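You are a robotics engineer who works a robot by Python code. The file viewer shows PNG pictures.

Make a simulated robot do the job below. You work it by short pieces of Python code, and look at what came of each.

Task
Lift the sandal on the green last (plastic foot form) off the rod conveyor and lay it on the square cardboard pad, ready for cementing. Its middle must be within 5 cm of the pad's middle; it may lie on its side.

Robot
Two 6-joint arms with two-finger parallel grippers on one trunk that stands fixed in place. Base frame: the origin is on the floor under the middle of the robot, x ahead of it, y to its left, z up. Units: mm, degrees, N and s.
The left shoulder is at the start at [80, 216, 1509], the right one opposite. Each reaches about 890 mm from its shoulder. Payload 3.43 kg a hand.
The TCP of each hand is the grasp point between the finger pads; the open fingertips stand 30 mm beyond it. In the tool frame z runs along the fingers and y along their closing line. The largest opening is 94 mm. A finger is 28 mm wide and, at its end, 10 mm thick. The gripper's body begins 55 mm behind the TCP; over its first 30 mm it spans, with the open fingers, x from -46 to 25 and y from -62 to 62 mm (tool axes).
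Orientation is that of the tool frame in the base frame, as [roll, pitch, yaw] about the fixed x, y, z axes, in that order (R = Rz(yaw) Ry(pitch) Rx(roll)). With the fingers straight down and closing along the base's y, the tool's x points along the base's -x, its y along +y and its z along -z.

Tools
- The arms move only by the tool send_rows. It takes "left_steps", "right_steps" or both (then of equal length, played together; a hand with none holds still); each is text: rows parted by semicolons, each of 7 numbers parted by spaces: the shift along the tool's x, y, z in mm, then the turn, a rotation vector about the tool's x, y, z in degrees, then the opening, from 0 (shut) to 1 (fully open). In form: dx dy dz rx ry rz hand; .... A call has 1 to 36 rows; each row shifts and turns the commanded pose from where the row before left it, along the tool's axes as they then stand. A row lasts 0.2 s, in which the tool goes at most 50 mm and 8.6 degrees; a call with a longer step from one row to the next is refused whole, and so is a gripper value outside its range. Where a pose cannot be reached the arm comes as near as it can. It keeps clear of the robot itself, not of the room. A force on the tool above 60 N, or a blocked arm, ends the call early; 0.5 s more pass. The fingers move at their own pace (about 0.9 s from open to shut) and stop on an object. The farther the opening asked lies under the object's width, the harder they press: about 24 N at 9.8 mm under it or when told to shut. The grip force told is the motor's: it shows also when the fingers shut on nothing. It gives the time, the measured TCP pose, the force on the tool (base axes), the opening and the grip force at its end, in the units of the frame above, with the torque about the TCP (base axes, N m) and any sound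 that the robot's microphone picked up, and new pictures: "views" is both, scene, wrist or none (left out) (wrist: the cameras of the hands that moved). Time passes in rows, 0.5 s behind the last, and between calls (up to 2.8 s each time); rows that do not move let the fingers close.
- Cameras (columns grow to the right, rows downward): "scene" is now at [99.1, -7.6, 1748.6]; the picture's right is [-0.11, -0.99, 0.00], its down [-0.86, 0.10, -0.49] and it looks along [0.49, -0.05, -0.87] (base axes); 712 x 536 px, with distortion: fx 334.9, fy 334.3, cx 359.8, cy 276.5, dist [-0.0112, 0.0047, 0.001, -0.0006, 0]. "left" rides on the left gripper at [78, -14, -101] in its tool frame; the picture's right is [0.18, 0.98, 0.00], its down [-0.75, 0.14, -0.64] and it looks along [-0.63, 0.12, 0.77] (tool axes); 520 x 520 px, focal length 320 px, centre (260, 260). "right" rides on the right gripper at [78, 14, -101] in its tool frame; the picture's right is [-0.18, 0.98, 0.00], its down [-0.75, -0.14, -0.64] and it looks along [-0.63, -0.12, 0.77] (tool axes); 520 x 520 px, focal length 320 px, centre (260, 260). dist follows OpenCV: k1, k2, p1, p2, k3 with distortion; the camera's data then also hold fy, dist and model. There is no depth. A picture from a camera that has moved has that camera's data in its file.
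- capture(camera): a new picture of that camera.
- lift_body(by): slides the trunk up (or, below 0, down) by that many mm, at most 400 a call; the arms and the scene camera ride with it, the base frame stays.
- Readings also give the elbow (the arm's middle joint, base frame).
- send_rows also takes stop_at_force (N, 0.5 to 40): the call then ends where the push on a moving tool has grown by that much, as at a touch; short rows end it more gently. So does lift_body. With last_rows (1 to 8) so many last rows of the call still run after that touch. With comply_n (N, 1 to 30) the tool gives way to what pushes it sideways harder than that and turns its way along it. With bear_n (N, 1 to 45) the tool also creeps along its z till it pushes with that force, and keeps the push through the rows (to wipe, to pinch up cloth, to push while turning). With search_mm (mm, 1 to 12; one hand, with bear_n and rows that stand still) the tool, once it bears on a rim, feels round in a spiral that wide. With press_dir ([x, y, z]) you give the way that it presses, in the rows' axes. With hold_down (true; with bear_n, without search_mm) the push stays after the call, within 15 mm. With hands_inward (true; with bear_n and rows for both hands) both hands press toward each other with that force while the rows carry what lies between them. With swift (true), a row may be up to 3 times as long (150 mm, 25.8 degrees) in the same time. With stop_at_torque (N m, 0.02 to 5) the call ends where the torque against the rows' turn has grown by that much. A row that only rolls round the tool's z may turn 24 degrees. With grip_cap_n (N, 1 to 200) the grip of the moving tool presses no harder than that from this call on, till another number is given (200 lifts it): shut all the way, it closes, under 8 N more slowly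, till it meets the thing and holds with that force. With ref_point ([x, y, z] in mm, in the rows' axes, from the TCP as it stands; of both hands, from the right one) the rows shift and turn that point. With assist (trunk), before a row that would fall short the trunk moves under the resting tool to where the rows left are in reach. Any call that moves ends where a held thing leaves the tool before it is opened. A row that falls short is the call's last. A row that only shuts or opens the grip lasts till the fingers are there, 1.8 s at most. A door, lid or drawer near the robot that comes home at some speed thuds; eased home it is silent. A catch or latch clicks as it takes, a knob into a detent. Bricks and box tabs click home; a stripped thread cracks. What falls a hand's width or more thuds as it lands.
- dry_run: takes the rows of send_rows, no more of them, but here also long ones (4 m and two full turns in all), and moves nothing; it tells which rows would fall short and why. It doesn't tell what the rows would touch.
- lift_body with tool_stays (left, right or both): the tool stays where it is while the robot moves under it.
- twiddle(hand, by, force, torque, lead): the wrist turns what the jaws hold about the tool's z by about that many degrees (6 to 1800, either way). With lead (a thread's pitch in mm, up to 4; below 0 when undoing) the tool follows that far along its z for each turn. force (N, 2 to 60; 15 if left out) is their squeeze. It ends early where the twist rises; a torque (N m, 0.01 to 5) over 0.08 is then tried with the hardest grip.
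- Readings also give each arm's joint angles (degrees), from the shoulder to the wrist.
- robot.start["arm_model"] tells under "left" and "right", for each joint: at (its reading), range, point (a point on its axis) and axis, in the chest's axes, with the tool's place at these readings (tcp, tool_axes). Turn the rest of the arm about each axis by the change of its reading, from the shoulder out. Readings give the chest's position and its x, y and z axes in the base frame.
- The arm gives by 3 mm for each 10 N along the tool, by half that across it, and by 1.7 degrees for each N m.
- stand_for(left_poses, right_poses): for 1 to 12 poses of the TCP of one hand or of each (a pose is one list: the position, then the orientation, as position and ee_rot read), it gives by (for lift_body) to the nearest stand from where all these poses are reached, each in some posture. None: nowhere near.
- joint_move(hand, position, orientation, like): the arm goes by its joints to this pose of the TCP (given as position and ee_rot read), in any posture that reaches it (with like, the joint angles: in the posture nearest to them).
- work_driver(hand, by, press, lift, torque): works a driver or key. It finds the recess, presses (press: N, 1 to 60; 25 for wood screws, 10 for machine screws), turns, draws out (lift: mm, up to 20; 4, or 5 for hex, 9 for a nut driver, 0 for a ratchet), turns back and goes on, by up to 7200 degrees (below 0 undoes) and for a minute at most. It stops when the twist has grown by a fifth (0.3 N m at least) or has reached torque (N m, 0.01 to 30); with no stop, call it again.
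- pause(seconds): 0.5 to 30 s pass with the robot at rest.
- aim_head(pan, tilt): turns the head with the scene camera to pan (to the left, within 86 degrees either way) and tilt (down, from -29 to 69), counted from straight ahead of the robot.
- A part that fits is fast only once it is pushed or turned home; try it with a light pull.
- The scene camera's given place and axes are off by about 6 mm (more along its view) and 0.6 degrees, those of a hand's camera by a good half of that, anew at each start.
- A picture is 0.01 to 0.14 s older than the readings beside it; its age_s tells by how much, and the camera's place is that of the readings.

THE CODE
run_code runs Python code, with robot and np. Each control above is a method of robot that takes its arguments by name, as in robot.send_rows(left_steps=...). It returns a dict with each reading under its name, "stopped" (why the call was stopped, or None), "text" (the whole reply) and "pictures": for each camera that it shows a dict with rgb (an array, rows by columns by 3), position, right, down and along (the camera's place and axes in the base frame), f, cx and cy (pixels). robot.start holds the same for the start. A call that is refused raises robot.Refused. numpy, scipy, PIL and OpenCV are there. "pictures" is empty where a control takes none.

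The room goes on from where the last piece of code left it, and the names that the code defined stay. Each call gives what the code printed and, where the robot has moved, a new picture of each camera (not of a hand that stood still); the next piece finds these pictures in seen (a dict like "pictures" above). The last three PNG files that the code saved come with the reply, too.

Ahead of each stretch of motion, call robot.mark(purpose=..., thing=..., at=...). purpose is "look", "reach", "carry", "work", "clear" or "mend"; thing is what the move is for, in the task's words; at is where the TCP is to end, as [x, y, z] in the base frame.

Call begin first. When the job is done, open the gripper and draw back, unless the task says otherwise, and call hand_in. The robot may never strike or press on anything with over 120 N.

Request:
begin()

```text
The code runs in /workdir/runs/start0.
time: 0.0
left_position: [458.5, 297.8, 987.0]
left_ee_rot: [-180.0, 0.0, -180.0]
left_ft_force: [0.0, 0.8, 0.4]
left_moment: [0.02, -0.04, 0.02]
left_grip_width: 93.9
left_grip_force: 0.0
left_joint angles: [12.4, 5.2, 0.0, 98.6, 0.0, -103.8, -12.4]
left_elbow: [146.2, 229.3, 1149.5]
right_position: [449.4, -107.0, 1044.5]
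right_ee_rot: [180.0, 0.0, 180.0]
right_ft_force: [-0.2, -0.3, 0.8]
right_moment: [-0.01, 0.01, 0.0]
right_grip_width: 94.3
right_grip_force: 0.0
right_joint angles: [-16.5, 6.8, 0.0, 107.5, 0.0, -114.3, 16.5]
right_elbow: [155.0, -192.6, 1153.5]
trunk travel left (down, up): [-840.0, 0.0]
chest position: [0.2, 0.9, 1508.7]
chest axes: [[1.0, 0.0, -0.0002], [0.0, 1.0, 0.0], [0.0002, 0.0, 1.0]]
head pan, tilt: [-6.3, 60.4]
at 0 s; pictures: scene, right, left
```

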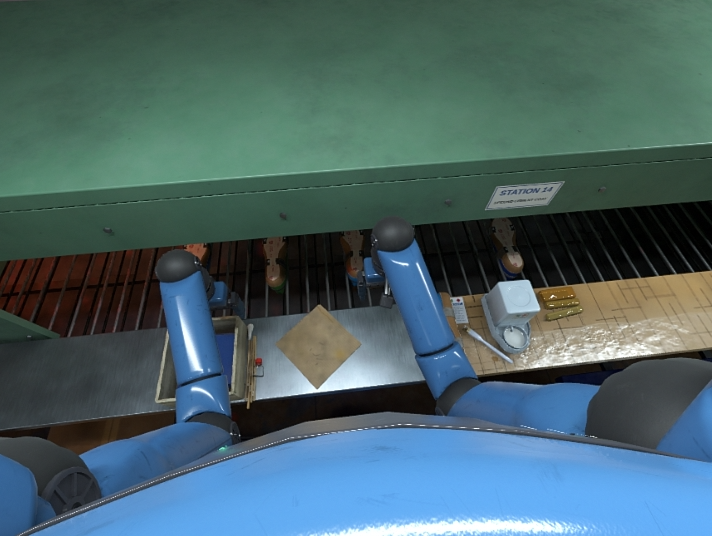

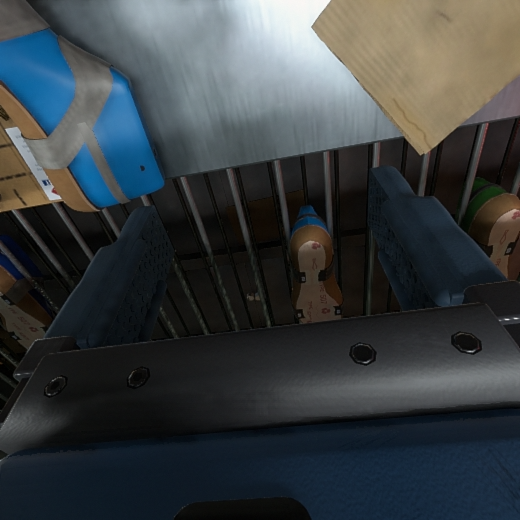

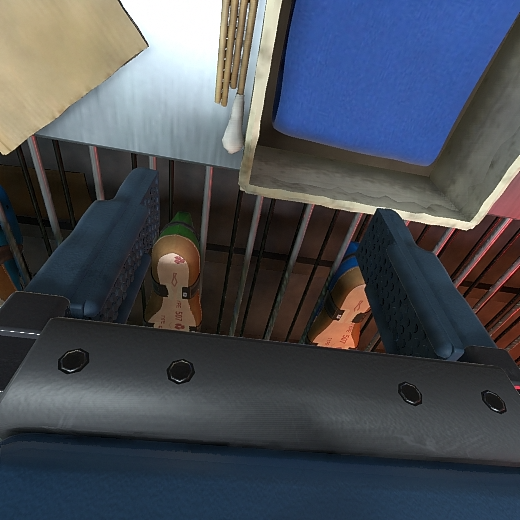

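```python
from PIL import Image
import cv2
S=robot.start
print(S.keys())
for k,p in S['pictures'].items():
    print(k,{a:(b if a!='rgb' else b.shape) for a,b in p.items()})
print(S['arm_model'])
im=S['pictures']['scene']['rgb']
Image.fromarray(im[200:420,150:450]).resize((1200,880),Image.LANCZOS).save('s.png')
Image.fromarray(S['pictures']['left']['rgb'][130:350,70:290]).resize((880,880),Image.LANCZOS).save('l.png')
Image.fromarray(S['pictures']['right']['rgb'][100:360,260:520]).resize((1040,1040),Image.LANCZOS).save('r.png')
```

```text
dict_keys(['stopped', 'text', 'time', 'left_position', 'left_ee_rot', 'left_ft_force', 'left_moment', 'left_grip_width', 'left_grip_force', 'left_joint angles', 'left_elbow', 'right_position', 'right_ee_rot', 'right_ft_force', 'right_moment', 'right_grip_width', 'right_grip_force', 'right_joint angles', 'right_elbow', 'trunk travel left (down, up)', 'chest position', 'chest axes', 'head pan, tilt', 'pictures', 'arm_model'])
scene {'position': array([  99.1,   -7.6, 1748.6]), 'right': array([-1.103e-01, -9.939e-01,  1.000e-04]), 'down': array([-0.8639,  0.0959, -0.4944]), 'along': array([ 0.4914, -0.0546, -0.8692]), 'f': 334.9, 'cx': 359.8, 'cy': 276.5, 'fy': 334.3, 'dist': array([-0.0112,  0.0047,  0.001 , -0.0006,  0.    ]), 'model': 'radial', 'age_s': 0.042, 'rgb': (536, 712, 3)}
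right {'position': array([ 370.2,  -92.7, 1146.3]), 'right': array([0.185 , 0.9827, 0.0012]), 'down': array([ 0.7525, -0.1424,  0.643 ]), 'along': array([ 0.632 , -0.1181, -0.7659]), 'f': 320.2, 'cx': 260.0, 'cy': 260.0, 'age_s': 0.032, 'rgb': (520, 520, 3)}
left {'position': array([ 380.6,  282.8, 1085.7]), 'right': array([-0.1826,  0.9832, -0.0017]), 'down': array([0.7543, 0.1412, 0.6412]), 'along': array([ 0.6306,  0.1157, -0.7675]), 'f': 320.2, 'cx': 260.0, 'cy': 260.0, 'age_s': 0.045, 'rgb': (520, 520, 3)}
{'left': {'at': [12.4, 5.24, 0.0, 98.59, -0.01, -103.81, -12.4], 'range': [[-107.0, 107.0], [-66.0, 124.0], [0.0, 0.0], [2.0, 147.0], [-164.0, 164.0], [-115.0, 115.0], [-172.0, 172.0]], 'point': [[79.7, 215.6, 102.1], [79.7, 215.6, 0.2], [89.4, 217.7, -108.0], [148.1, 230.6, -357.3], [253.1, 253.7, -368.9], [457.9, 298.7, -317.2], [457.9, 298.7, -387.2]], 'axis': [[-0.0002, 0.0, 1.0], [0.2147, -0.9767, 0.0], [0.0, 0.0, 0.0], [0.2147, -0.9767, 0.0], [-0.9483, -0.2084, -0.2393], [0.2147, -0.9767, -0.0002], [-0.0006, -0.0003, 1.0]], 'slides': [False, False, False, False, False, False, False], 'tcp': [458.0, 298.8, -522.2], 'tool_axes': [[-1.0, 0.0001, -0.0006], [0.0001, 1.0, 0.0003], [0.0006, 0.0003, -1.0]]}, 'right': {'at': [-16.52, 6.76, 0.0, 107.5, -0.01, -114.25, 16.52], 'range': [[-107.0, 107.0], [-66.0, 124.0], [0.0, 0.0], [2.0, 147.0], [-164.0, 164.0], [-115.0, 115.0], [-172.0, 172.0]], 'point': [[79.7, -215.7, 102.1], [79.7, -215.7, 0.2], [92.0, -212.0, -107.8], [155.9, -193.1, -355.3], [259.3, -162.4, -347.3], [448.0, -106.4, -258.6], [448.0, -106.4, -328.6]], 'axis': [[0.0002, 0.0, -1.0], [0.2844, -0.9587, 0.0], [0.0, 0.0, 0.0], [0.2844, -0.9587, 0.0], [0.874, 0.2593, 0.411], [0.2844, -0.9587, 0.0001], [0.0003, 0.0, -1.0]], 'slides': [False, False, False, False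, False, False, False], 'tcp': [448.1, -106.4, -463.6], 'tool_axes': [[-1.0, 0.0, -0.0003], [0.0, 1.0, 0.0], [0.0003, 0.0, -1.0]]}}
at 0 s; pictures: s.png, l.png, r.png
```

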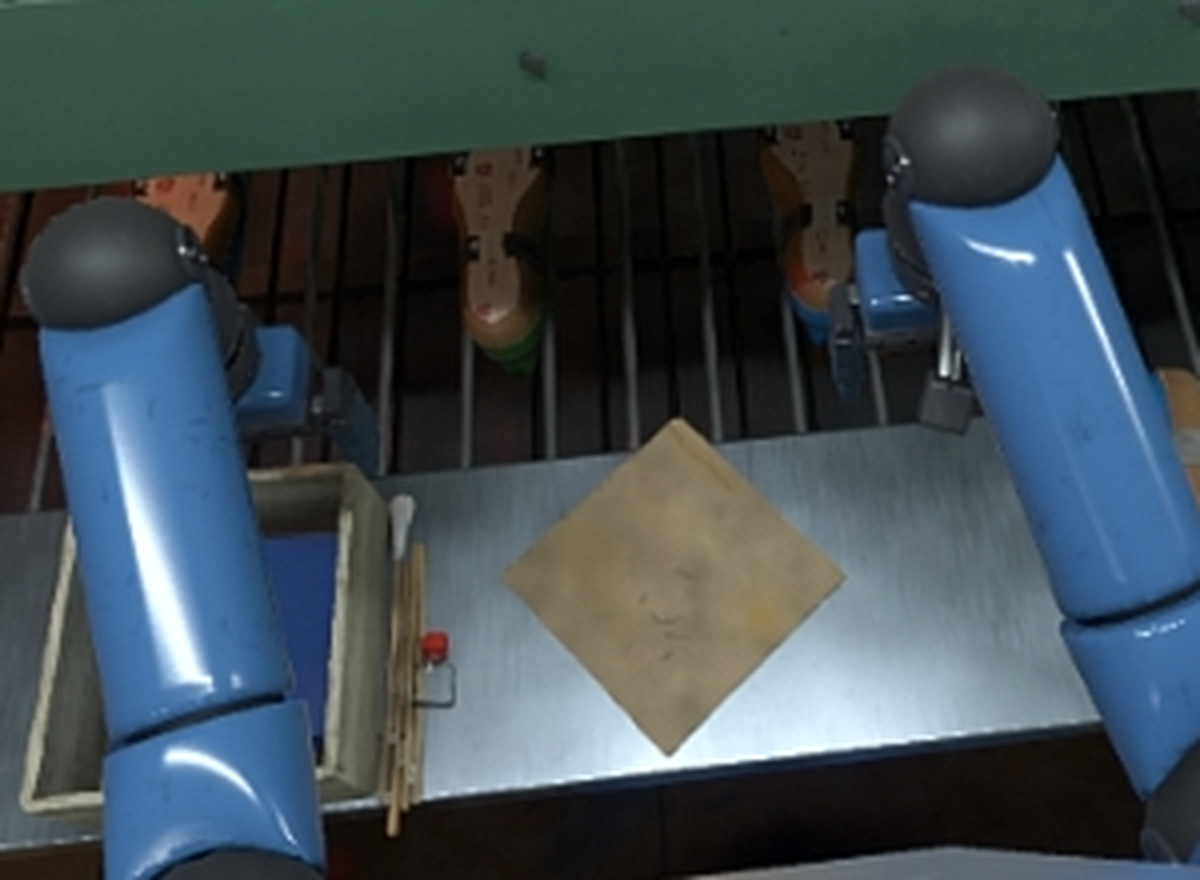

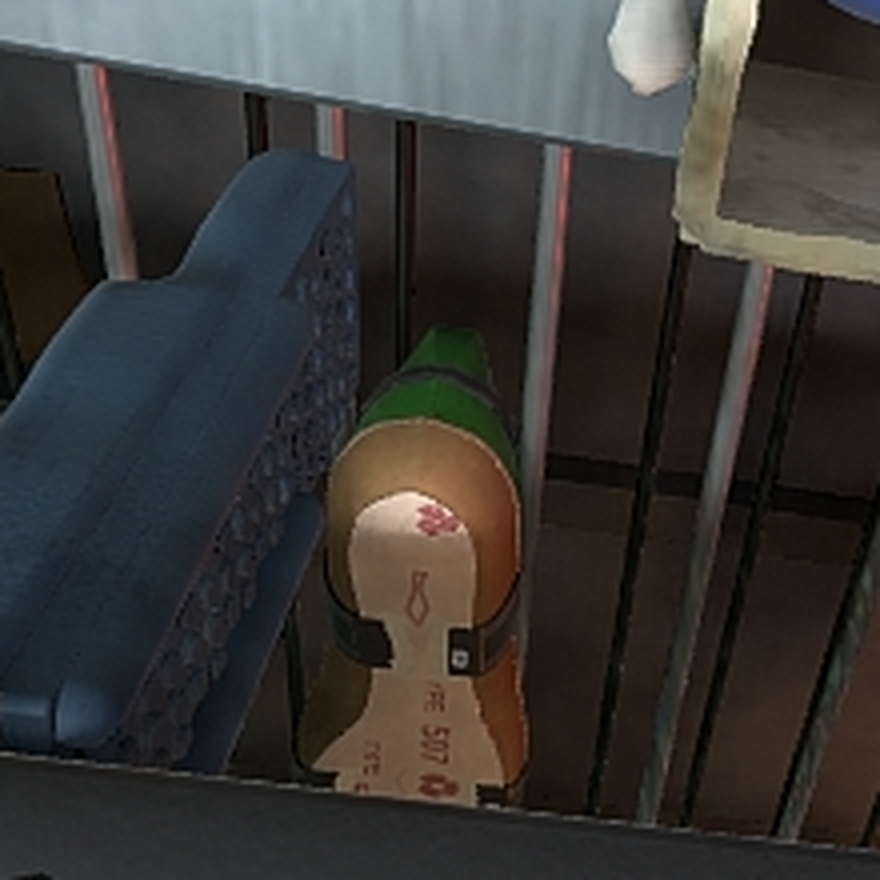

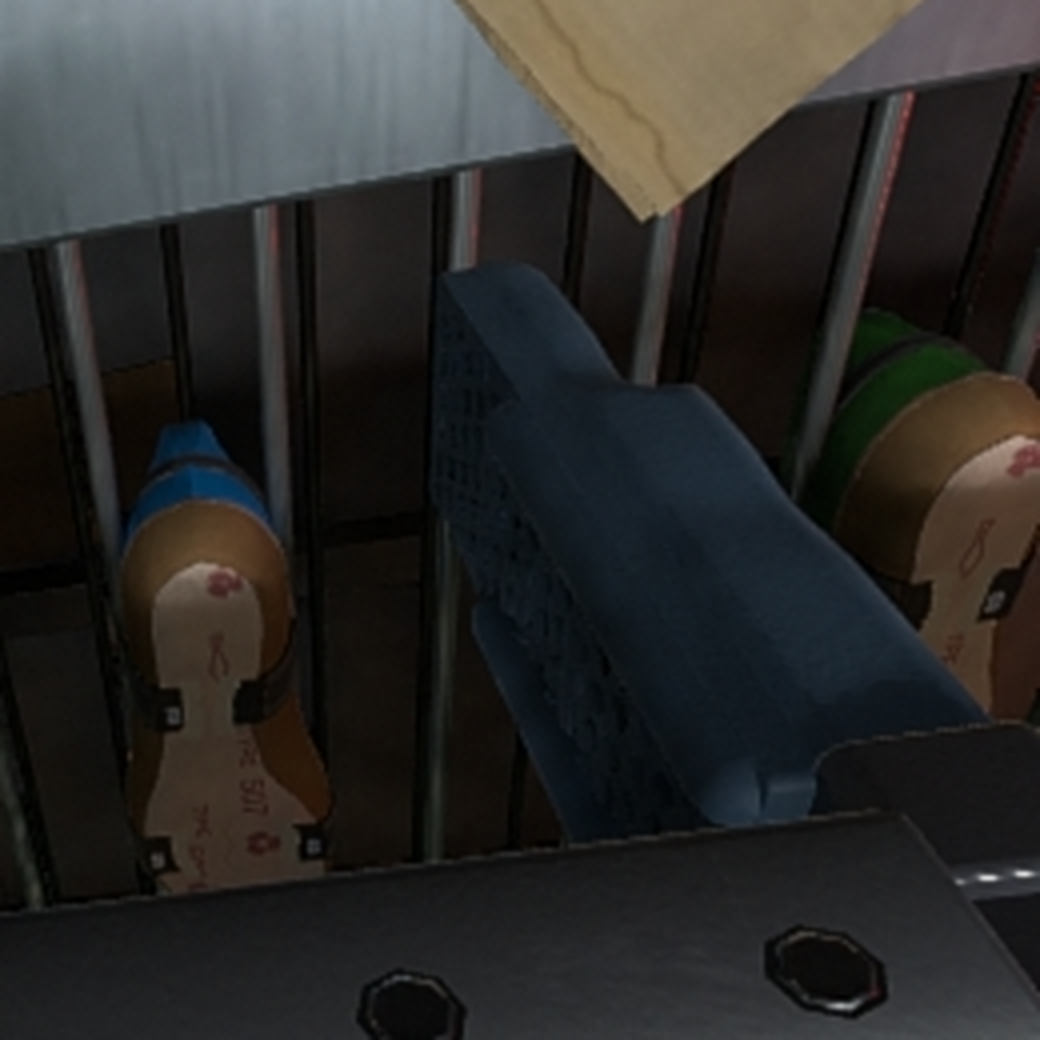

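```python
def ray(p,u,v):
    if 'dist' in p:
        K=np.array([[p['f'],0,p['cx']],[0,p['fy'],p['cy']],[0,0,1.]])
        x,y=cv2.undistortPoints(np.array([[[u,v]]],float),K,np.array(p['dist']))[0,0]
    else:
        x=(u-p['cx'])/p['f'];y=(v-p['cy'])/p['f']
    d=np.array(p['along'])+x*np.array(p['right'])+y*np.array(p['down'])
    return np.array(p['position'],float),d/np.linalg.norm(d)
def tri(*rs):
    A=np.zeros((3,3));b=np.zeros(3)
    for o,d in rs:
        M=np.eye(3)-np.outer(d,d);A+=M;b+=M@o
    X=np.linalg.solve(A,b)
    return X.round(1),[round(float(np.linalg.norm(np.cross(X-o,d))),1) for o,d in rs]
def onz(r,z):
    o,d=r;return (o+d*(z-o[2])/d[2]).round(1)
def proj(p,X):
    q=np.array(X,float)-p['position']
    x=q@p['right']/(q@p['along']);y=q@p['down']/(q@p['along'])
    if 'dist' in p:
        k1,k2,p1,p2,k3=p['dist'];r2=x*x+y*y;s=1+k1*r2+k2*r2*r2
        x,y=x*s+2*p1*x*y+p2*(r2+2*x*x),y*s+p1*(r2+2*y*y)+2*p2*x*y
        return np.array([p['cx']+p['f']*x,p['cy']+p['fy']*y])
    return np.array([p['cx']+p['f']*x,p['cy']+p['f']*y])
P=S['pictures'];sc,L,Rr=P['scene'],P['left'],P['right']
s=lambda u,v:ray(sc,150+(u+.5)/4-.5,200+(v+.5)/4-.5)
l=lambda u,v:ray(L,70+(u+.5)/4-.5,130+(v+.5)/4-.5)
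r=lambda u,v:ray(Rr,260+(u+.5)/4-.5,100+(v+.5)/4-.5)
print('flower',tri(s(485,311),l(436,520),r(1026,460)))
print('flower LR',tri(l(436,520),r(1026,460)))
print('fish',tri(s(493,272),l(417,598),r(975,548)))
print('buckle',tri(s(472,246),l(460,657),r(995,602)))
print('pad far corner',tri(s(676,417),ray(L,3,154),r(648,220)))
print('pad left corner',tri(s(502,578),ray(L,148,46)))
print('pad right corner',tri(s(846,576),ray(Rr,312,27)))
print('blue flower',tri(s(815,277),r(224,580)))
c=robot.capture(camera='scene');print(c['text'])
Image.fromarray(c['pictures']['scene']['rgb']).resize((1424,1072),Image.LANCZOS).save('s.png')
```

```text
flower (array([685. , 227.5, 749.3]), [9.2, 7.4, 2.0])
flower LR (array([678.7, 224.1, 750.6]), [2.2, 2.2])
fish (array([724.7, 221.6, 748.1]), [8.9, 7.5, 1.9])
buckle (array([755.4, 239.1, 746.2]), [9.7, 8.5, 1.3])
pad far corner (array([546.7,  66.2, 790.7]), [10.2, 6.7, 4.3])
pad left corner (array([430.1, 204.6, 803.7]), [4.9, 4.9])
pad right corner (array([403.9, -49.4, 810.5]), [4.6, 4.6])
blue flower (array([746.3, -56.1, 668.1]), [1.2, 1.2])
taken
at 0 s; pictures: s.png
```

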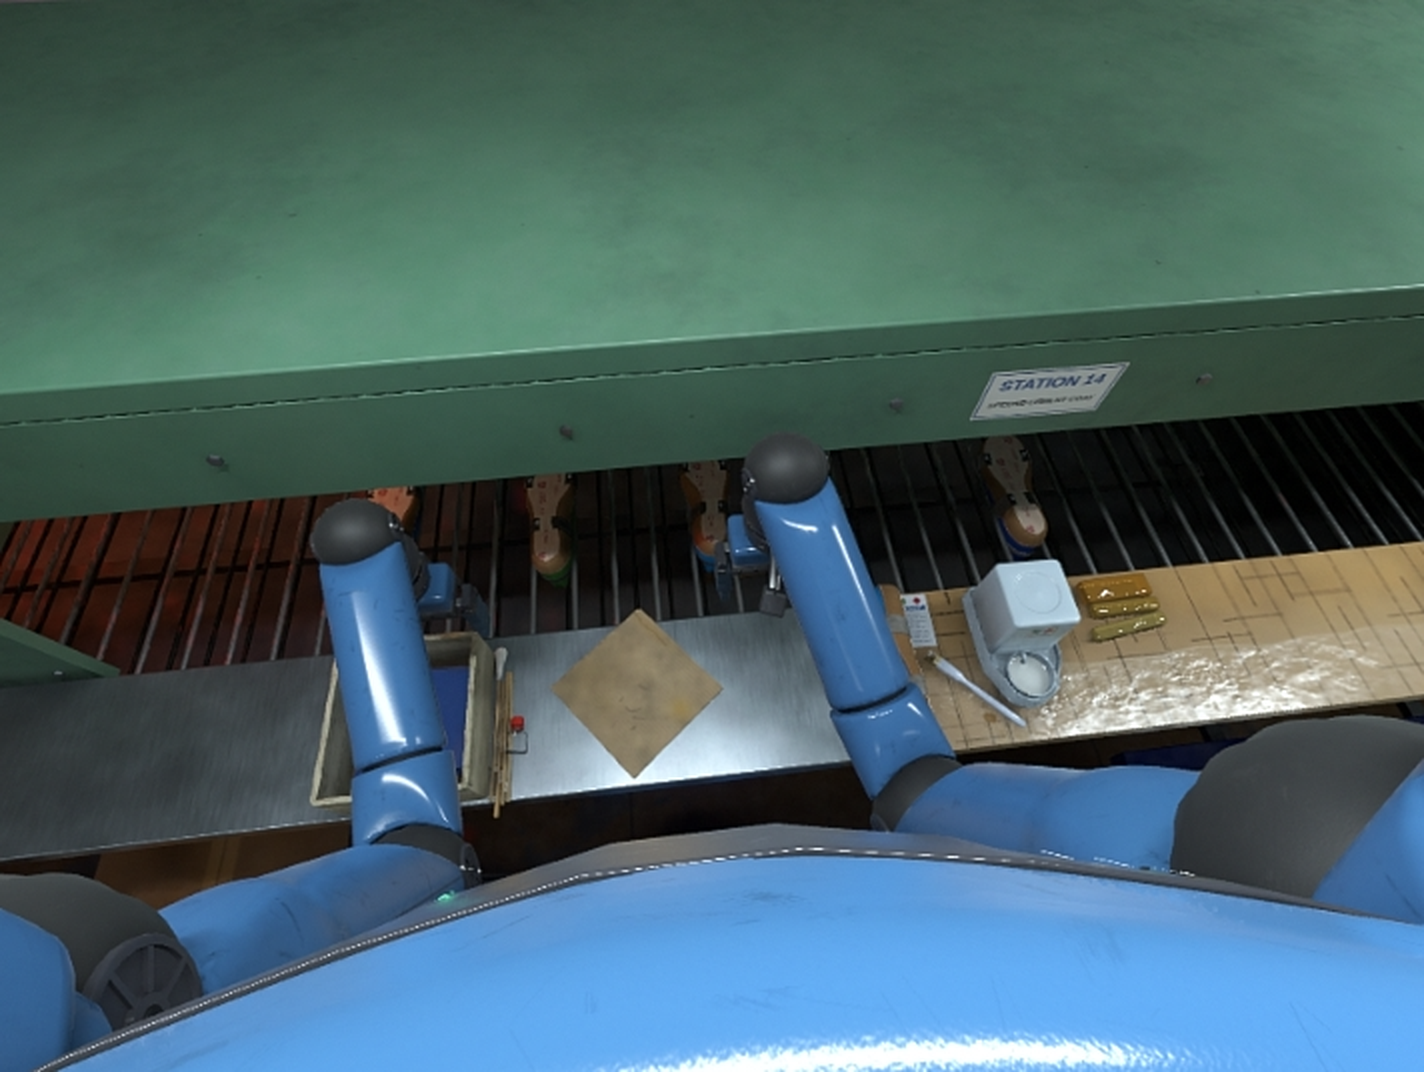

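```python
s2=lambda u,v:ray(sc,(u+.5)/2-.5,(v+.5)/2-.5)
print('pad far LR',tri(ray(L,3,154),r(648,220)))
for z in (790,800,810):
    print(z,'panel base',onz(s2(120,675),z),onz(s2(0,686),z),'bench far',onz(s2(560,632),z),onz(s2(740,614),z),'near',onz(s2(560,795),z))
    print('  L edge',onz(ray(L,36,135),z),onz(ray(L,238,168),z),' R edge',onz(ray(Rr,165,179),z),onz(ray(Rr,400,138),z),onz(ray(Rr,518,117),z))
    print('  pad',[onz(s(*q),z) for q in [(676,417),(502,578),(846,576),(669,757)]], onz(ray(L,148,46),z),onz(ray(Rr,312,27),z),onz(r(648,220),z))
def onx(r,x):
    o,d=r;return (o+d*(x-o[0])/d[0]).round(1)
for x in (510,530,560,600):
    print(x,'hood low',onx(s2(560,474),x),'top',onx(s2(560,343),x))
Image.fromarray(im[230:380,0:150]).resize((900,900),Image.LANCZOS).save('s.png')
Image.fromarray(L['rgb']).resize((1040,1040),Image.LANCZOS).save('l.png')
Image.fromarray(np.clip(Rr['rgb']*1.5,0,255).astype('uint8')).resize((1040,1040),Image.LANCZOS).save('r.png')
```

```text
pad far LR (array([543.5,  62.8, 787.6]), [1.9, 1.9])
790 panel base [532.5 848.9 790. ] [ 534.7 1020.7  790. ] bench far [529.5 193.2 790. ] [529.1 -86.7 790. ] near [287.2 191.6 790. ]
  L edge [515.5 100.4 790. ] [513.1 285.2 790. ]  R edge [ 518.5 -236.   790. ] [520.5  36.3 790. ] [520.9 157.  790. ]
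  pad [array([556.7,  71.9, 790. ]), array([439.9, 206.2, 790. ]), array([413.4, -46.5, 790. ]), array([298.2,  89.6, 790. ])] [427.7 203.  790. ] [403.3 -50.8 790. ] [544.4  62.2 790. ]
800 panel base [528.  839.9 800. ] [ 530.1 1010.   800. ] bench far [525.1 191.1 800. ] [524.6 -85.9 800. ] near [285.2 189.5 800. ]
  L edge [511.  106.5 800. ] [508.6 285.1 800. ]  R edge [ 514.4 -232.   800. ] [516.3  32.7 800. ] [516.7 150.  800. ]
  pad [array([551.9,  71.1, 800. ]), array([436.3, 203.9, 800. ]), array([410.1, -46.1, 800. ]), array([296.2,  88.6, 800. ])] [426.1 205.7 800. ] [402.3 -52.  800. ] [539.6  57.9 800. ]
810 panel base [523.5 831.  810. ] [525.6 999.3 810. ] bench far [520.6 189.  810. ] [520.1 -85.1 810. ] near [283.3 187.4 810. ]
  L edge [506.4 112.7 810. ] [504.1 285.  810. ]  R edge [ 510.2 -228.   810. ] [512.1  29.1 810. ] [512.4 143.  810. ]
  pad [array([547.1,  70.2, 810. ]), array([432.8, 201.7, 810. ]), array([406.8, -45.7, 810. ]), array([294.1,  87.6, 810. ])] [424.5 208.4 810. ] [401.4 -53.1 810. ] [534.7  53.5 810. ]
510 hood low [ 510.   106.1 1212.1] top [ 510.    72.  1377.9]
530 hood low [ 530.   111.6 1186. ] top [ 530.    75.8 1359.8]
560 hood low [ 560.   119.9 1146.8] top [ 560.    81.7 1332.8]
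600 hood low [ 600.   131.  1094.6] top [ 600.    89.4 1296.7]
at 0 s; pictures: s.png, l.png, r.png
```

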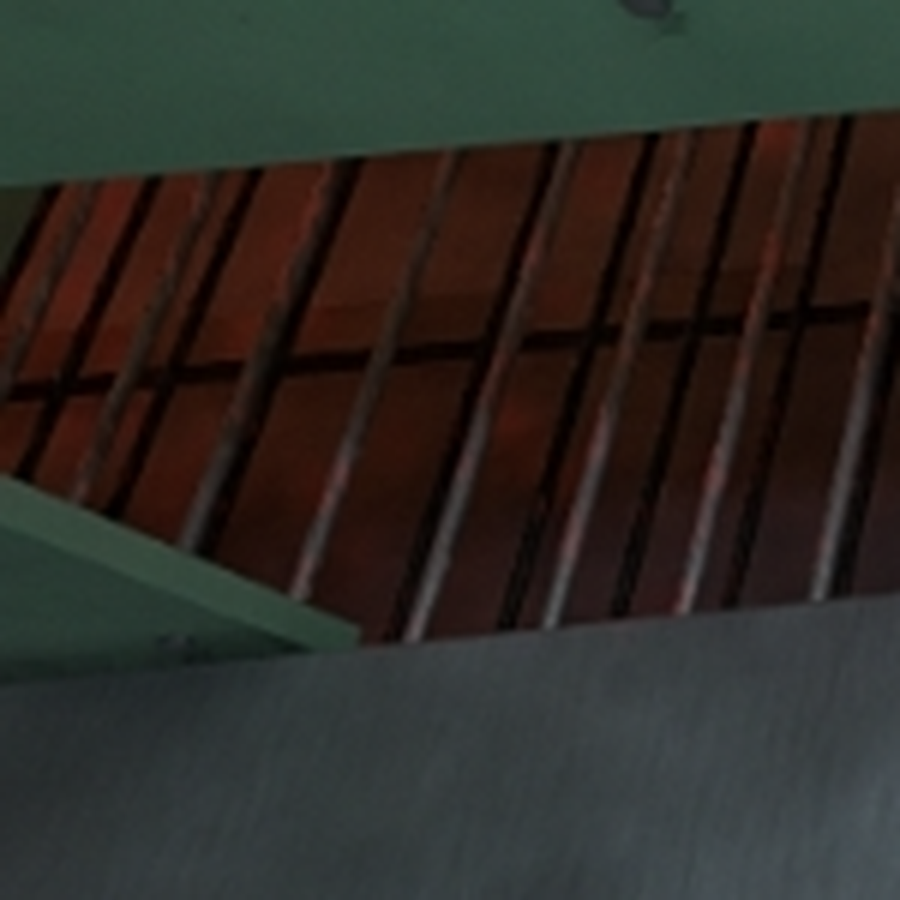

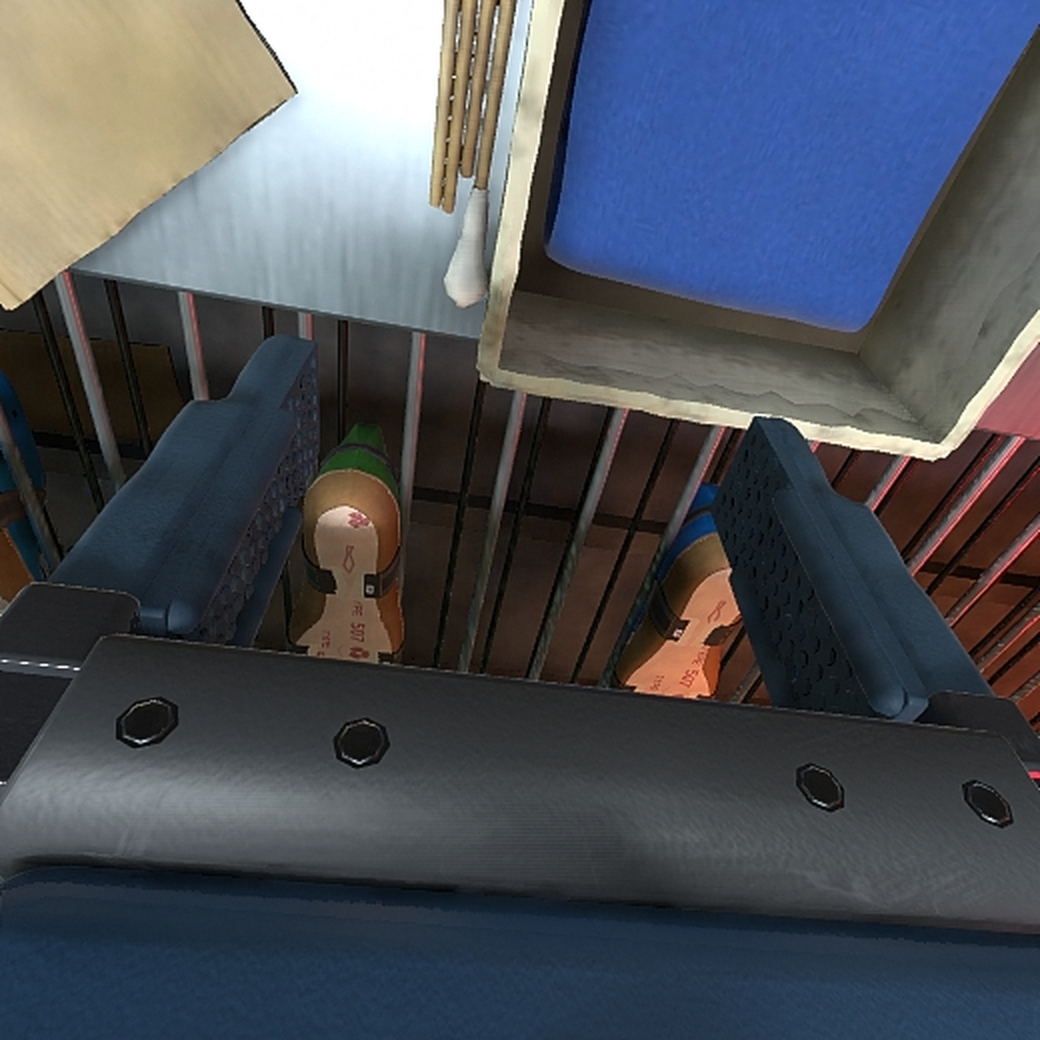

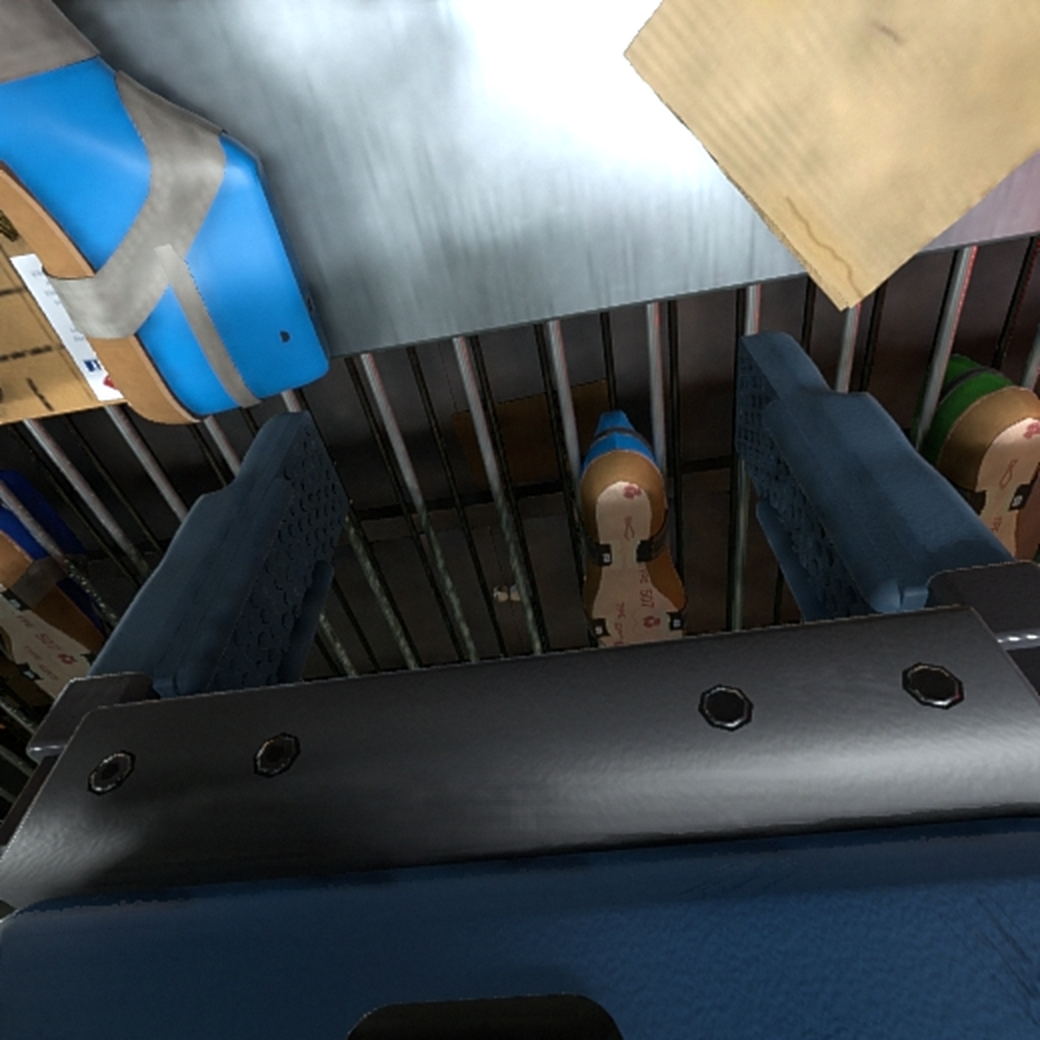

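```python
from scipy.spatial.transform import Rotation as Rot, Slerp
from scipy.optimize import least_squares
l2=lambda u,v:ray(L,(u+.5)/2-.5,(v+.5)/2-.5)
r2=lambda u,v:ray(Rr,(u+.5)/2-.5,(v+.5)/2-.5)
print('tray corner',tri(s(352,464),l2(480,375)))
print('bottle base',onz(s(435,700),788),'cap',[onz(s(434,642),z) for z in (830,850,870)])
print('blue last',[onz(r2(*q),815) for q in [(262,165),(330,365)]],[onz(r2(*q),845) for q in [(190,420),(130,400),(50,280)]])
for z in (700,710,720,730):
    print(z,'L',[onz(l2(*q),z)[1] for q in [(66,278),(186,298),(305,320),(418,340),(519,398),(620,414)]],'R',[onz(r2(*q),z)[1] for q in [(553,326),(653,308),(753,290),(850,320),(965,253)]])
AM=S['arm_model']
def fk(side,q,chest):
    m=AM[side];T=np.eye(4);pts=[]
    for i in range(7):
        a=np.array(m['axis'][i]);p=np.array(m['point'][i])
        pts.append(T[:3,:3]@p+T[:3,3]+chest)
        if np.linalg.norm(a)<.5: continue
        Rm=Rot.from_rotvec(a/np.linalg.norm(a)*np.radians(q[i]-m['at'][i])).as_matrix()
        Ti=np.eye(4);Ti[:3,:3]=Rm;Ti[:3,3]=p-Rm@p;T=T@Ti
    return T[:3,:3]@np.array(m['tcp'])+T[:3,3]+chest,T[:3,:3]@np.array(m['tool_axes']).T,pts
def ik(side,p,Rm,chest,q0):
    idx=[0,1,3,4,5,6];rg=np.array(AM[side]['range'])[idx]
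    def full(x):
        q=np.zeros(7);q[idx]=x;return q
    def f(x):
        a,b,_=fk(side,full(x),chest)
        return np.r_[a-p,300*Rot.from_matrix(b@Rm.T).as_rotvec()]
    o=least_squares(f,np.clip(np.array(q0)[idx],rg[:,0]+.1,rg[:,1]-.1),bounds=(rg[:,0],rg[:,1]))
    return full(o.x),np.linalg.norm(o.fun)
R0=np.diag([-1.,1,-1])
def ori(p,roll=0,yaw=0):
    return Rot.from_euler('z',yaw,degrees=True).as_matrix()@Rot.from_euler('x',roll,degrees=True).as_matrix()@Rot.from_euler('y',-p,degrees=True).as_matrix()@R0
np.set_printoptions(suppress=True,precision=1,linewidth=160)
for D in (0,260,290,320):
    ch=np.array([.2,.9,1508.7-D]);print('D',D)
    for side,p,Rm in [('left',[600,224,880],ori(28)),('left',[762,222,738],ori(28)),('left',[762,222,738],ori(20)),('left',[740,222,860],ori(28)),('left',[385,85,835],ori(28,-55,25)),('right',[470,-200,1000],ori(45))]:
        q,e=ik(side,np.array(p,float),Rm,ch,AM[side]['at']);pts=fk(side,q,ch)[2]
        print(' ',side,p,q,round(e,1),'elbow',pts[3],'wrist',pts[5])
```

```text
tray corner (array([493.5, 288.7, 882.5]), [7.3, 7.3])
bottle base [355.9 252.6 788. ] cap [array([384.8, 243.4, 830. ]), array([378.5, 237.9, 850. ]), array([372.3, 232.4, 870. ])]
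blue last [array([ 411.4, -221.2,  815. ]), array([ 511.8, -227.7,  815. ])] [array([ 515.5, -302.1,  845. ]), array([ 498.4, -327.1,  845. ]), array([ 434. , -327.8,  845. ])]
700 L [np.float64(39.9), np.float64(108.6), np.float64(179.4), np.float64(249.7), np.float64(320.2), np.float64(390.9)] R [np.float64(-104.3), np.float64(-32.3), np.float64(37.1), np.float64(106.8), np.float64(176.5)]
710 L [np.float64(46.2), np.float64(113.1), np.float64(182.1), np.float64(250.5), np.float64(319.3), np.float64(388.1)] R [np.float64(-104.0), np.float64(-33.7), np.float64(34.2), np.float64(102.3), np.float64(170.5)]
720 L [np.float64(52.5), np.float64(117.6), np.float64(184.8), np.float64(251.4), np.float64(318.3), np.float64(385.3)] R [np.float64(-103.8), np.float64(-35.0), np.float64(31.3), np.float64(97.9), np.float64(164.4)]
730 L [np.float64(58.8), np.float64(122.1), np.float64(187.5), np.float64(252.2), np.float64(317.3), np.float64(382.5)] R [np.float64(-103.5), np.float64(-36.4), np.float64(28.4), np.float64(93.4), np.float64(158.4)]
D 0
  left [600, 224, 880] [  1.   13.7   0.   63.8   0.6 -49.6  -1.3] 0.0 elbow [ 201.7  218.6 1165.6] wrist [ 503.8  224.  1061. ]
  left [762, 222, 738] [  0.5  38.    0.   12.5   0.6 -18.6  -1. ] 145.4 elbow [ 332.4  218.8 1246.3] wrist [ 553.9  220.8 1015.8]
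  left [762, 222, 738] [  0.5  39.4   0.   12.5   0.3 -25.5  -0.7] 152.9 elbow [ 338.4  218.7 1252.2] wrist [ 565.3  220.7 1026.9]
  left [740, 222, 860] [  0.6  43.9   0.   12.5   0.5 -26.4  -0.9] 47.3 elbow [ 358.1  219.1 1273.7] wrist [ 602.2  221.5 1067.3]
  left [385, 85, 835] [-13.7 -18.2   0.   72.7 102.8 -16.1 -41. ] 0.0 elbow [   4.5  234.9 1153. ] wrist [235.1 178.7 938.8]
  right [470, -200, 1000] [ -3.4 -17.6   0.  112.9  -3.2 -50.4   4.4] 0.0 elbow [   6.  -219.2 1152.2] wrist [ 325.  -200.  1144.9]
D 260
  left [600, 224, 880] [  1.   16.9   0.  107.4   0.5 -96.3  -0.8] 0.0 elbow [220.5 219.  912.8] wrist [ 503.8  224.  1061. ]
  left [762, 222, 738] [  0.5  44.9   0.   33.7   0.3 -50.6  -0.7] 0.0 elbow [ 361.9  219.1 1018.2] wrist [665.8 222.  919. ]
  left [762, 222, 738] [  0.5  56.6   0.   12.5   0.2 -48.7  -0.6] 5.3 elbow [ 402.8  219.4 1080.3] wrist [686.2 221.9 932.4]
  left [740, 222, 860] [  0.6  37.4   0.   69.6   0.3 -79.   -0.5] 0.0 elbow [329.3 218.9 983.4] wrist [ 643.8  222.  1041. ]
  left [385, 85, 835] [-13.7 -31.8   0.  131.6  23.  -43.9  45.3] 0.0 elbow [-75.  254.3 921.4] wrist [235.1 178.7 938.9]
  right [470, -200, 1000] [  -3.4    2.8    0.   147.    -2.5 -104.9    1.8] 0.9 elbow [ 134.7 -211.5  888.8] wrist [ 326.  -199.9 1144.7]
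D 290
  left [600, 224, 880] [   1.    19.2    0.   109.9    0.5 -101.2   -0.8] 0.0 elbow [234.3 219.2 889. ] wrist [ 503.8  224.  1061. ]
  left [762, 222, 738] [  0.5  42.3   0.   44.1   0.3 -58.4  -0.6] 0.0 elbow [351.1 219.  975.7] wrist [665.8 222.  919. ]
  left [762, 222, 738] [  0.5  51.    0.   29.5   0.2 -60.5  -0.6] 0.0 elbow [ 384.8  219.2 1019.6] wrist [691.9 222.  930.6]
  left [740, 222, 860] [  0.6  38.6   0.   73.    0.3 -83.6  -0.5] 0.0 elbow [334.9 219.  958.7] wrist [ 643.8  222.  1041. ]
  left [385, 85, 835] [-13.7 -31.2   0.  136.7  21.  -49.2  48.2] 0.0 elbow [-71.8 253.5 889.8] wrist [235.1 178.7 938.9]
  right [470, -200, 1000] [  -3.5    9.4    0.   147.    -2.7 -112.1    1.5] 10.6 elbow [ 175.7 -209.   867.5] wrist [ 336.3 -199.1 1143.7]
D 320
  left [600, 224, 880] [   1.    22.     0.   112.1    0.5 -106.1   -0.7] 0.0 elbow [249.9 219.5 866.7] wrist [ 503.8  224.  1061. ]
  left [762, 222, 738] [  0.5  41.3   0.   51.4   0.3 -64.7  -0.6] 0.0 elbow [346.8 219.  941. ] wrist [665.8 222.  919. ]
  left [762, 222, 738] [  0.5  48.4   0.   40.1   0.2 -68.5  -0.5] 0.0 elbow [375.4 219.1 975.9] wrist [691.9 222.  930.6]
  left [740, 222, 860] [  0.6  40.1   0.   75.7   0.3 -87.9  -0.5] 0.0 elbow [341.9 219.  935.8] wrist [ 643.8  222.  1041. ]
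  left [385, 85, 835] [-13.7 -30.    0.  141.6  19.3 -54.9  50.9] 0.0 elbow [-65.  251.8 856.5] wrist [235.1 178.7 938.9]
  right [470, -200, 1000] [  -3.5   13.6    0.   147.    -2.9 -115.     1.2] 20.9 elbow [ 200.8 -207.3  845.3] wrist [ 341.  -198.7 1132.5]
at 0 s; pictures: none, as the robot has not moved
```

```python
def pose(res,side):
    return np.array(res[side+'_position'],float),Rot.from_euler('xyz',res[side+'_ee_rot'],degrees=True).as_matrix()
def rows(start,poses,hand):
    p,Rm=start;out=[]
    hs=hand if np.ndim(hand) else [hand]*len(poses)
    for (p2,R2),h in zip(poses,hs):
        d=Rm.T@(np.array(p2)-p);w=np.degrees(Rot.from_matrix(Rm.T@R2).as_rotvec())
        out.append(' '.join('%.3f'%v for v in [*d,*w,h]));p,Rm=np.array(p2,float),R2
    return '; '.join(out)
def line(a,b,n,ease=True):
    t=np.arange(1,n+1)/n
    if ease:t=t*t*(3-2*t)
    sl=Slerp([0,1],Rot.from_matrix([a[1],b[1]]))
    return [(a[0]+(np.array(b[0],float)-a[0])*u,sl(u).as_matrix()) for u in t]
cl,cr=pose(S,'left'),pose(S,'right')
gl=(np.array([620,217,870.]),ori(30));gr=(np.array([505,-150,975.]),ori(40))
pl,pr=line(cl,gl,10),line(cr,gr,10)
ch=np.array([.2,.9,1508.7-260])
for side,g in (('left',gl),('right',gr),('left',(np.array([760,215,742.]),ori(30)))):
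    q,e=ik(side,g[0],g[1],ch,AM[side]['at']);pts=fk(side,q,ch)[2];print(side,q,round(e,1),pts[3],pts[5])
for p,Rm in pl: print('wrist',p-205*Rm[:,2],'tcp',p)
print(robot.dry_run(left_steps=rows(cl,pl,1),right_steps=rows(cr,pr,1))['text'])
```

```text
left [  0.1  17.9   0.  103.2   0.  -91.1  -0. ] 0.0 [226.4 216.6 915.4] [ 517.5  217.  1047.5]
right [ -12.4    7.8    0.   136.7   -8.3 -105.1    7.4] 0.0 [ 163.8 -196.3  894.9] [ 373.2 -150.  1132. ]
left [ -0.1  41.8   0.   39.7  -0.1 -51.5   0.2] 0.0 [ 349.   215.8 1003.3] [657.5 215.  919.5]
wrist [ 460.   295.5 1188.7] tcp [463.  295.5 983.7]
wrist [ 464.1  289.4 1179.5] tcp [475.3 289.4 974.8]
wrist [ 470.2  280.3 1165.4] tcp [493.4 280.3 961.7]
wrist [ 477.8  269.4 1147.3] tcp [515.3 269.4 945.8]
wrist [ 486.2  257.4 1126.5] tcp [539.2 257.4 928.5]
wrist [ 494.9  245.4 1104.5] tcp [563.2 245.4 911.2]
wrist [ 503.3  234.5 1083.2] tcp [585.1 234.5 895.3]
wrist [ 510.5  225.4 1065. ] tcp [603.2 225.4 882.2]
wrist [ 515.6  219.3 1052.3] tcp [615.5 219.3 873.3]
wrist [ 517.5  217.  1047.5] tcp [620. 217. 870.]
every row is in reach
at 0 s; pictures: scene
```

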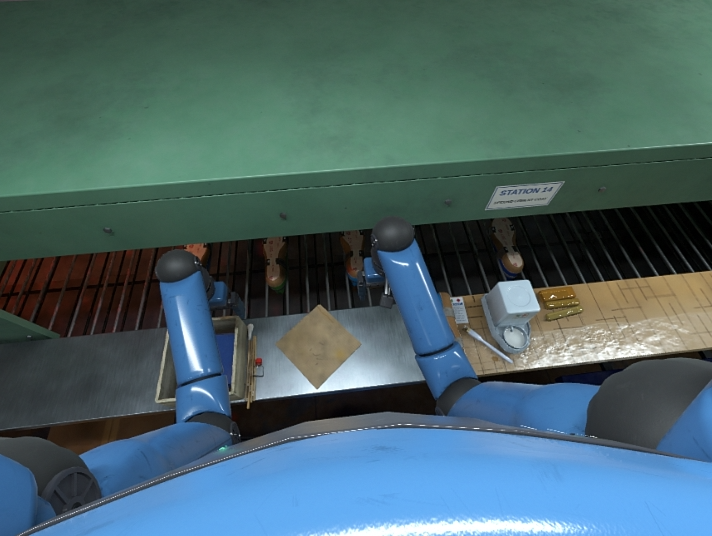

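```python
robot.mark(purpose='reach',thing='sandal on the green last',at=[620,217,870])
A=robot.send_rows(left_steps=rows(cl,pl,1),right_steps=rows(cr,pr,1),views='both');print(A['text'])
if not A['stopped']:
    B=robot.lift_body(by=-260,tool_stays='both');print(B['text'])
```

```text
time: 2.5
left_position: [620.4, 218.1, 871.2]
left_ee_rot: [-180.0, 30.1, -180.0]
left_ft_force: [-1.0, -1.3, -0.9]
left_moment: [-0.02, 0.04, -0.05]
left_grip_width: 93.9
left_grip_force: 0.1
left_joint angles: [0.3, 17.3, 0.0, 56.4, 0.0, -43.5, -0.1]
left_elbow: [224.7, 212.5, 1171.6]
right_position: [504.6, -149.4, 975.8]
right_ee_rot: [-179.7, 40.1, -179.8]
right_ft_force: [0.1, -0.7, 0.6]
right_moment: [0.0, 0.01, -0.04]
right_grip_width: 94.3
right_grip_force: 0.0
right_joint angles: [-12.8, -9.0, 0.0, 103.5, -10.0, -55.6, 15.5]
right_elbow: [61.7, -218.9, 1145.7]
left joints allow a turn about the tool's z of: [170.0, -170.0]
right joints allow a turn about the tool's z of: [150.0, -180.0]
trunk travel left (down, up): [-840.0, 0.0]
chest position: [0.1, 0.9, 1508.7]
chest axes: [[1.0, 0.0, -0.0001], [0.0, 1.0, -0.0001], [0.0001, 0.0001, 1.0]]
head pan, tilt: [-6.3, 60.4]
time: 7.0
left_position: [621.5, 219.1, 872.2]
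left_ee_rot: [-180.0, 30.2, -180.0]
left_ft_force: [0.1, 0.0, -0.4]
left_moment: [-0.03, -0.01, -0.02]
left_grip_width: 93.9
left_grip_force: 0.1
left_joint angles: [0.3, 17.9, 0.0, 103.3, 0.0, -91.0, -0.2]
left_elbow: [228.3, 217.7, 915.2]
right_position: [504.4, -149.8, 976.1]
right_ee_rot: [-179.7, 40.1, -179.8]
right_ft_force: [-0.1, -0.2, -0.4]
right_moment: [0.0, 0.0, 0.01]
right_grip_width: 94.3
right_grip_force: 0.1
right_joint angles: [-12.8, 7.8, 0.0, 136.9, -8.6, -105.3, 7.5]
right_elbow: [160.9, -197.8, 896.3]
trunk travel left (down, up): [-580.0, 260.0]
chest position: [0.6, -0.7, 1249.7]
chest axes: [[1.0, 0.0, -0.0002], [0.0, 1.0, 0.0], [0.0002, 0.0, 1.0]]
head pan, tilt: [-6.3, 60.4]
at 7 s; pictures: scene, right, left
```

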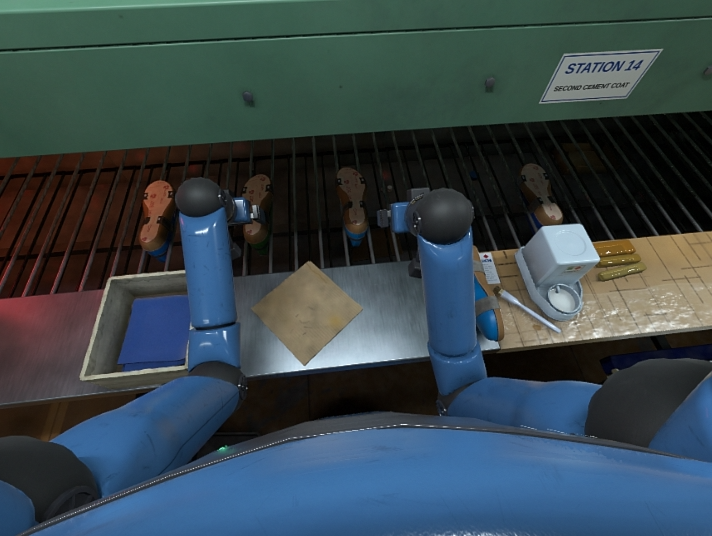

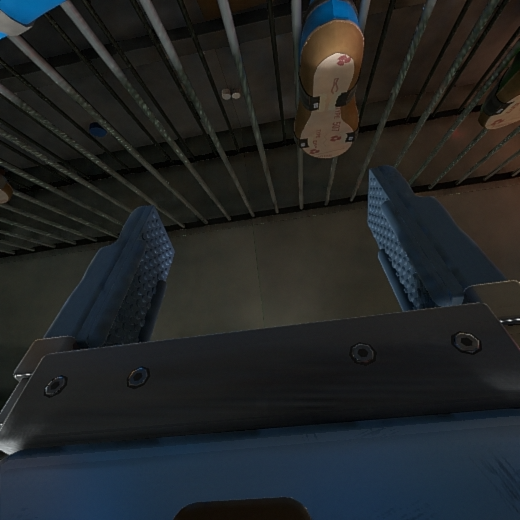

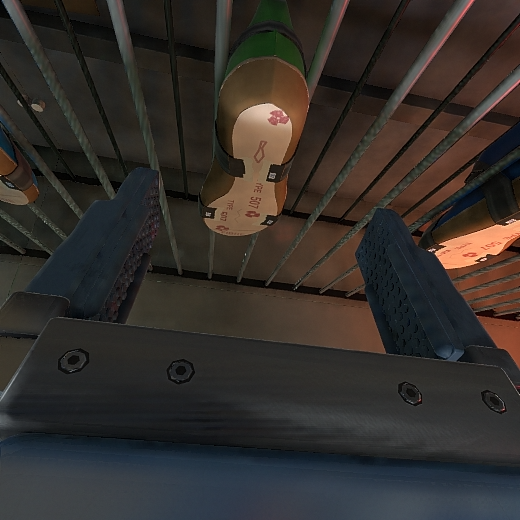

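```python
P2=dict(seen);sc2,L2,R2=P2['scene'],P2['left'],P2['right']
for k,p in P2.items(): print(k,p['position'],p['along'].round(3).tolist())
def crop(p,u0,v0,w,h,k,name,g=1.0):
    a=(255*(p['rgb'][v0:v0+h,u0:u0+w]/255.)**g).astype('uint8')
    Image.fromarray(a).resize((a.shape[1]*k,a.shape[0]*k),Image.LANCZOS).save(name)
    return lambda u,v:ray(p,u0+(u+.5)/k-.5,v0+(v+.5)/k-.5)
a=crop(L2,130,0,250,250,4,'l.png',.75)
b=crop(sc2,200,60,200,320,4,'s.png',.7)
c_=crop(R2,270,0,250,200,4,'r.png',.6)
```

```text
scene [  99.    -7.6 1489.6] [0.491, -0.055, -0.869]
right [ 378.7 -136.1 1003.5] [0.976, -0.12, -0.181]
left [503.4 203.1 919.6] [0.93, 0.121, -0.346]
at 7 s; pictures: l.png, s.png, r.png
```

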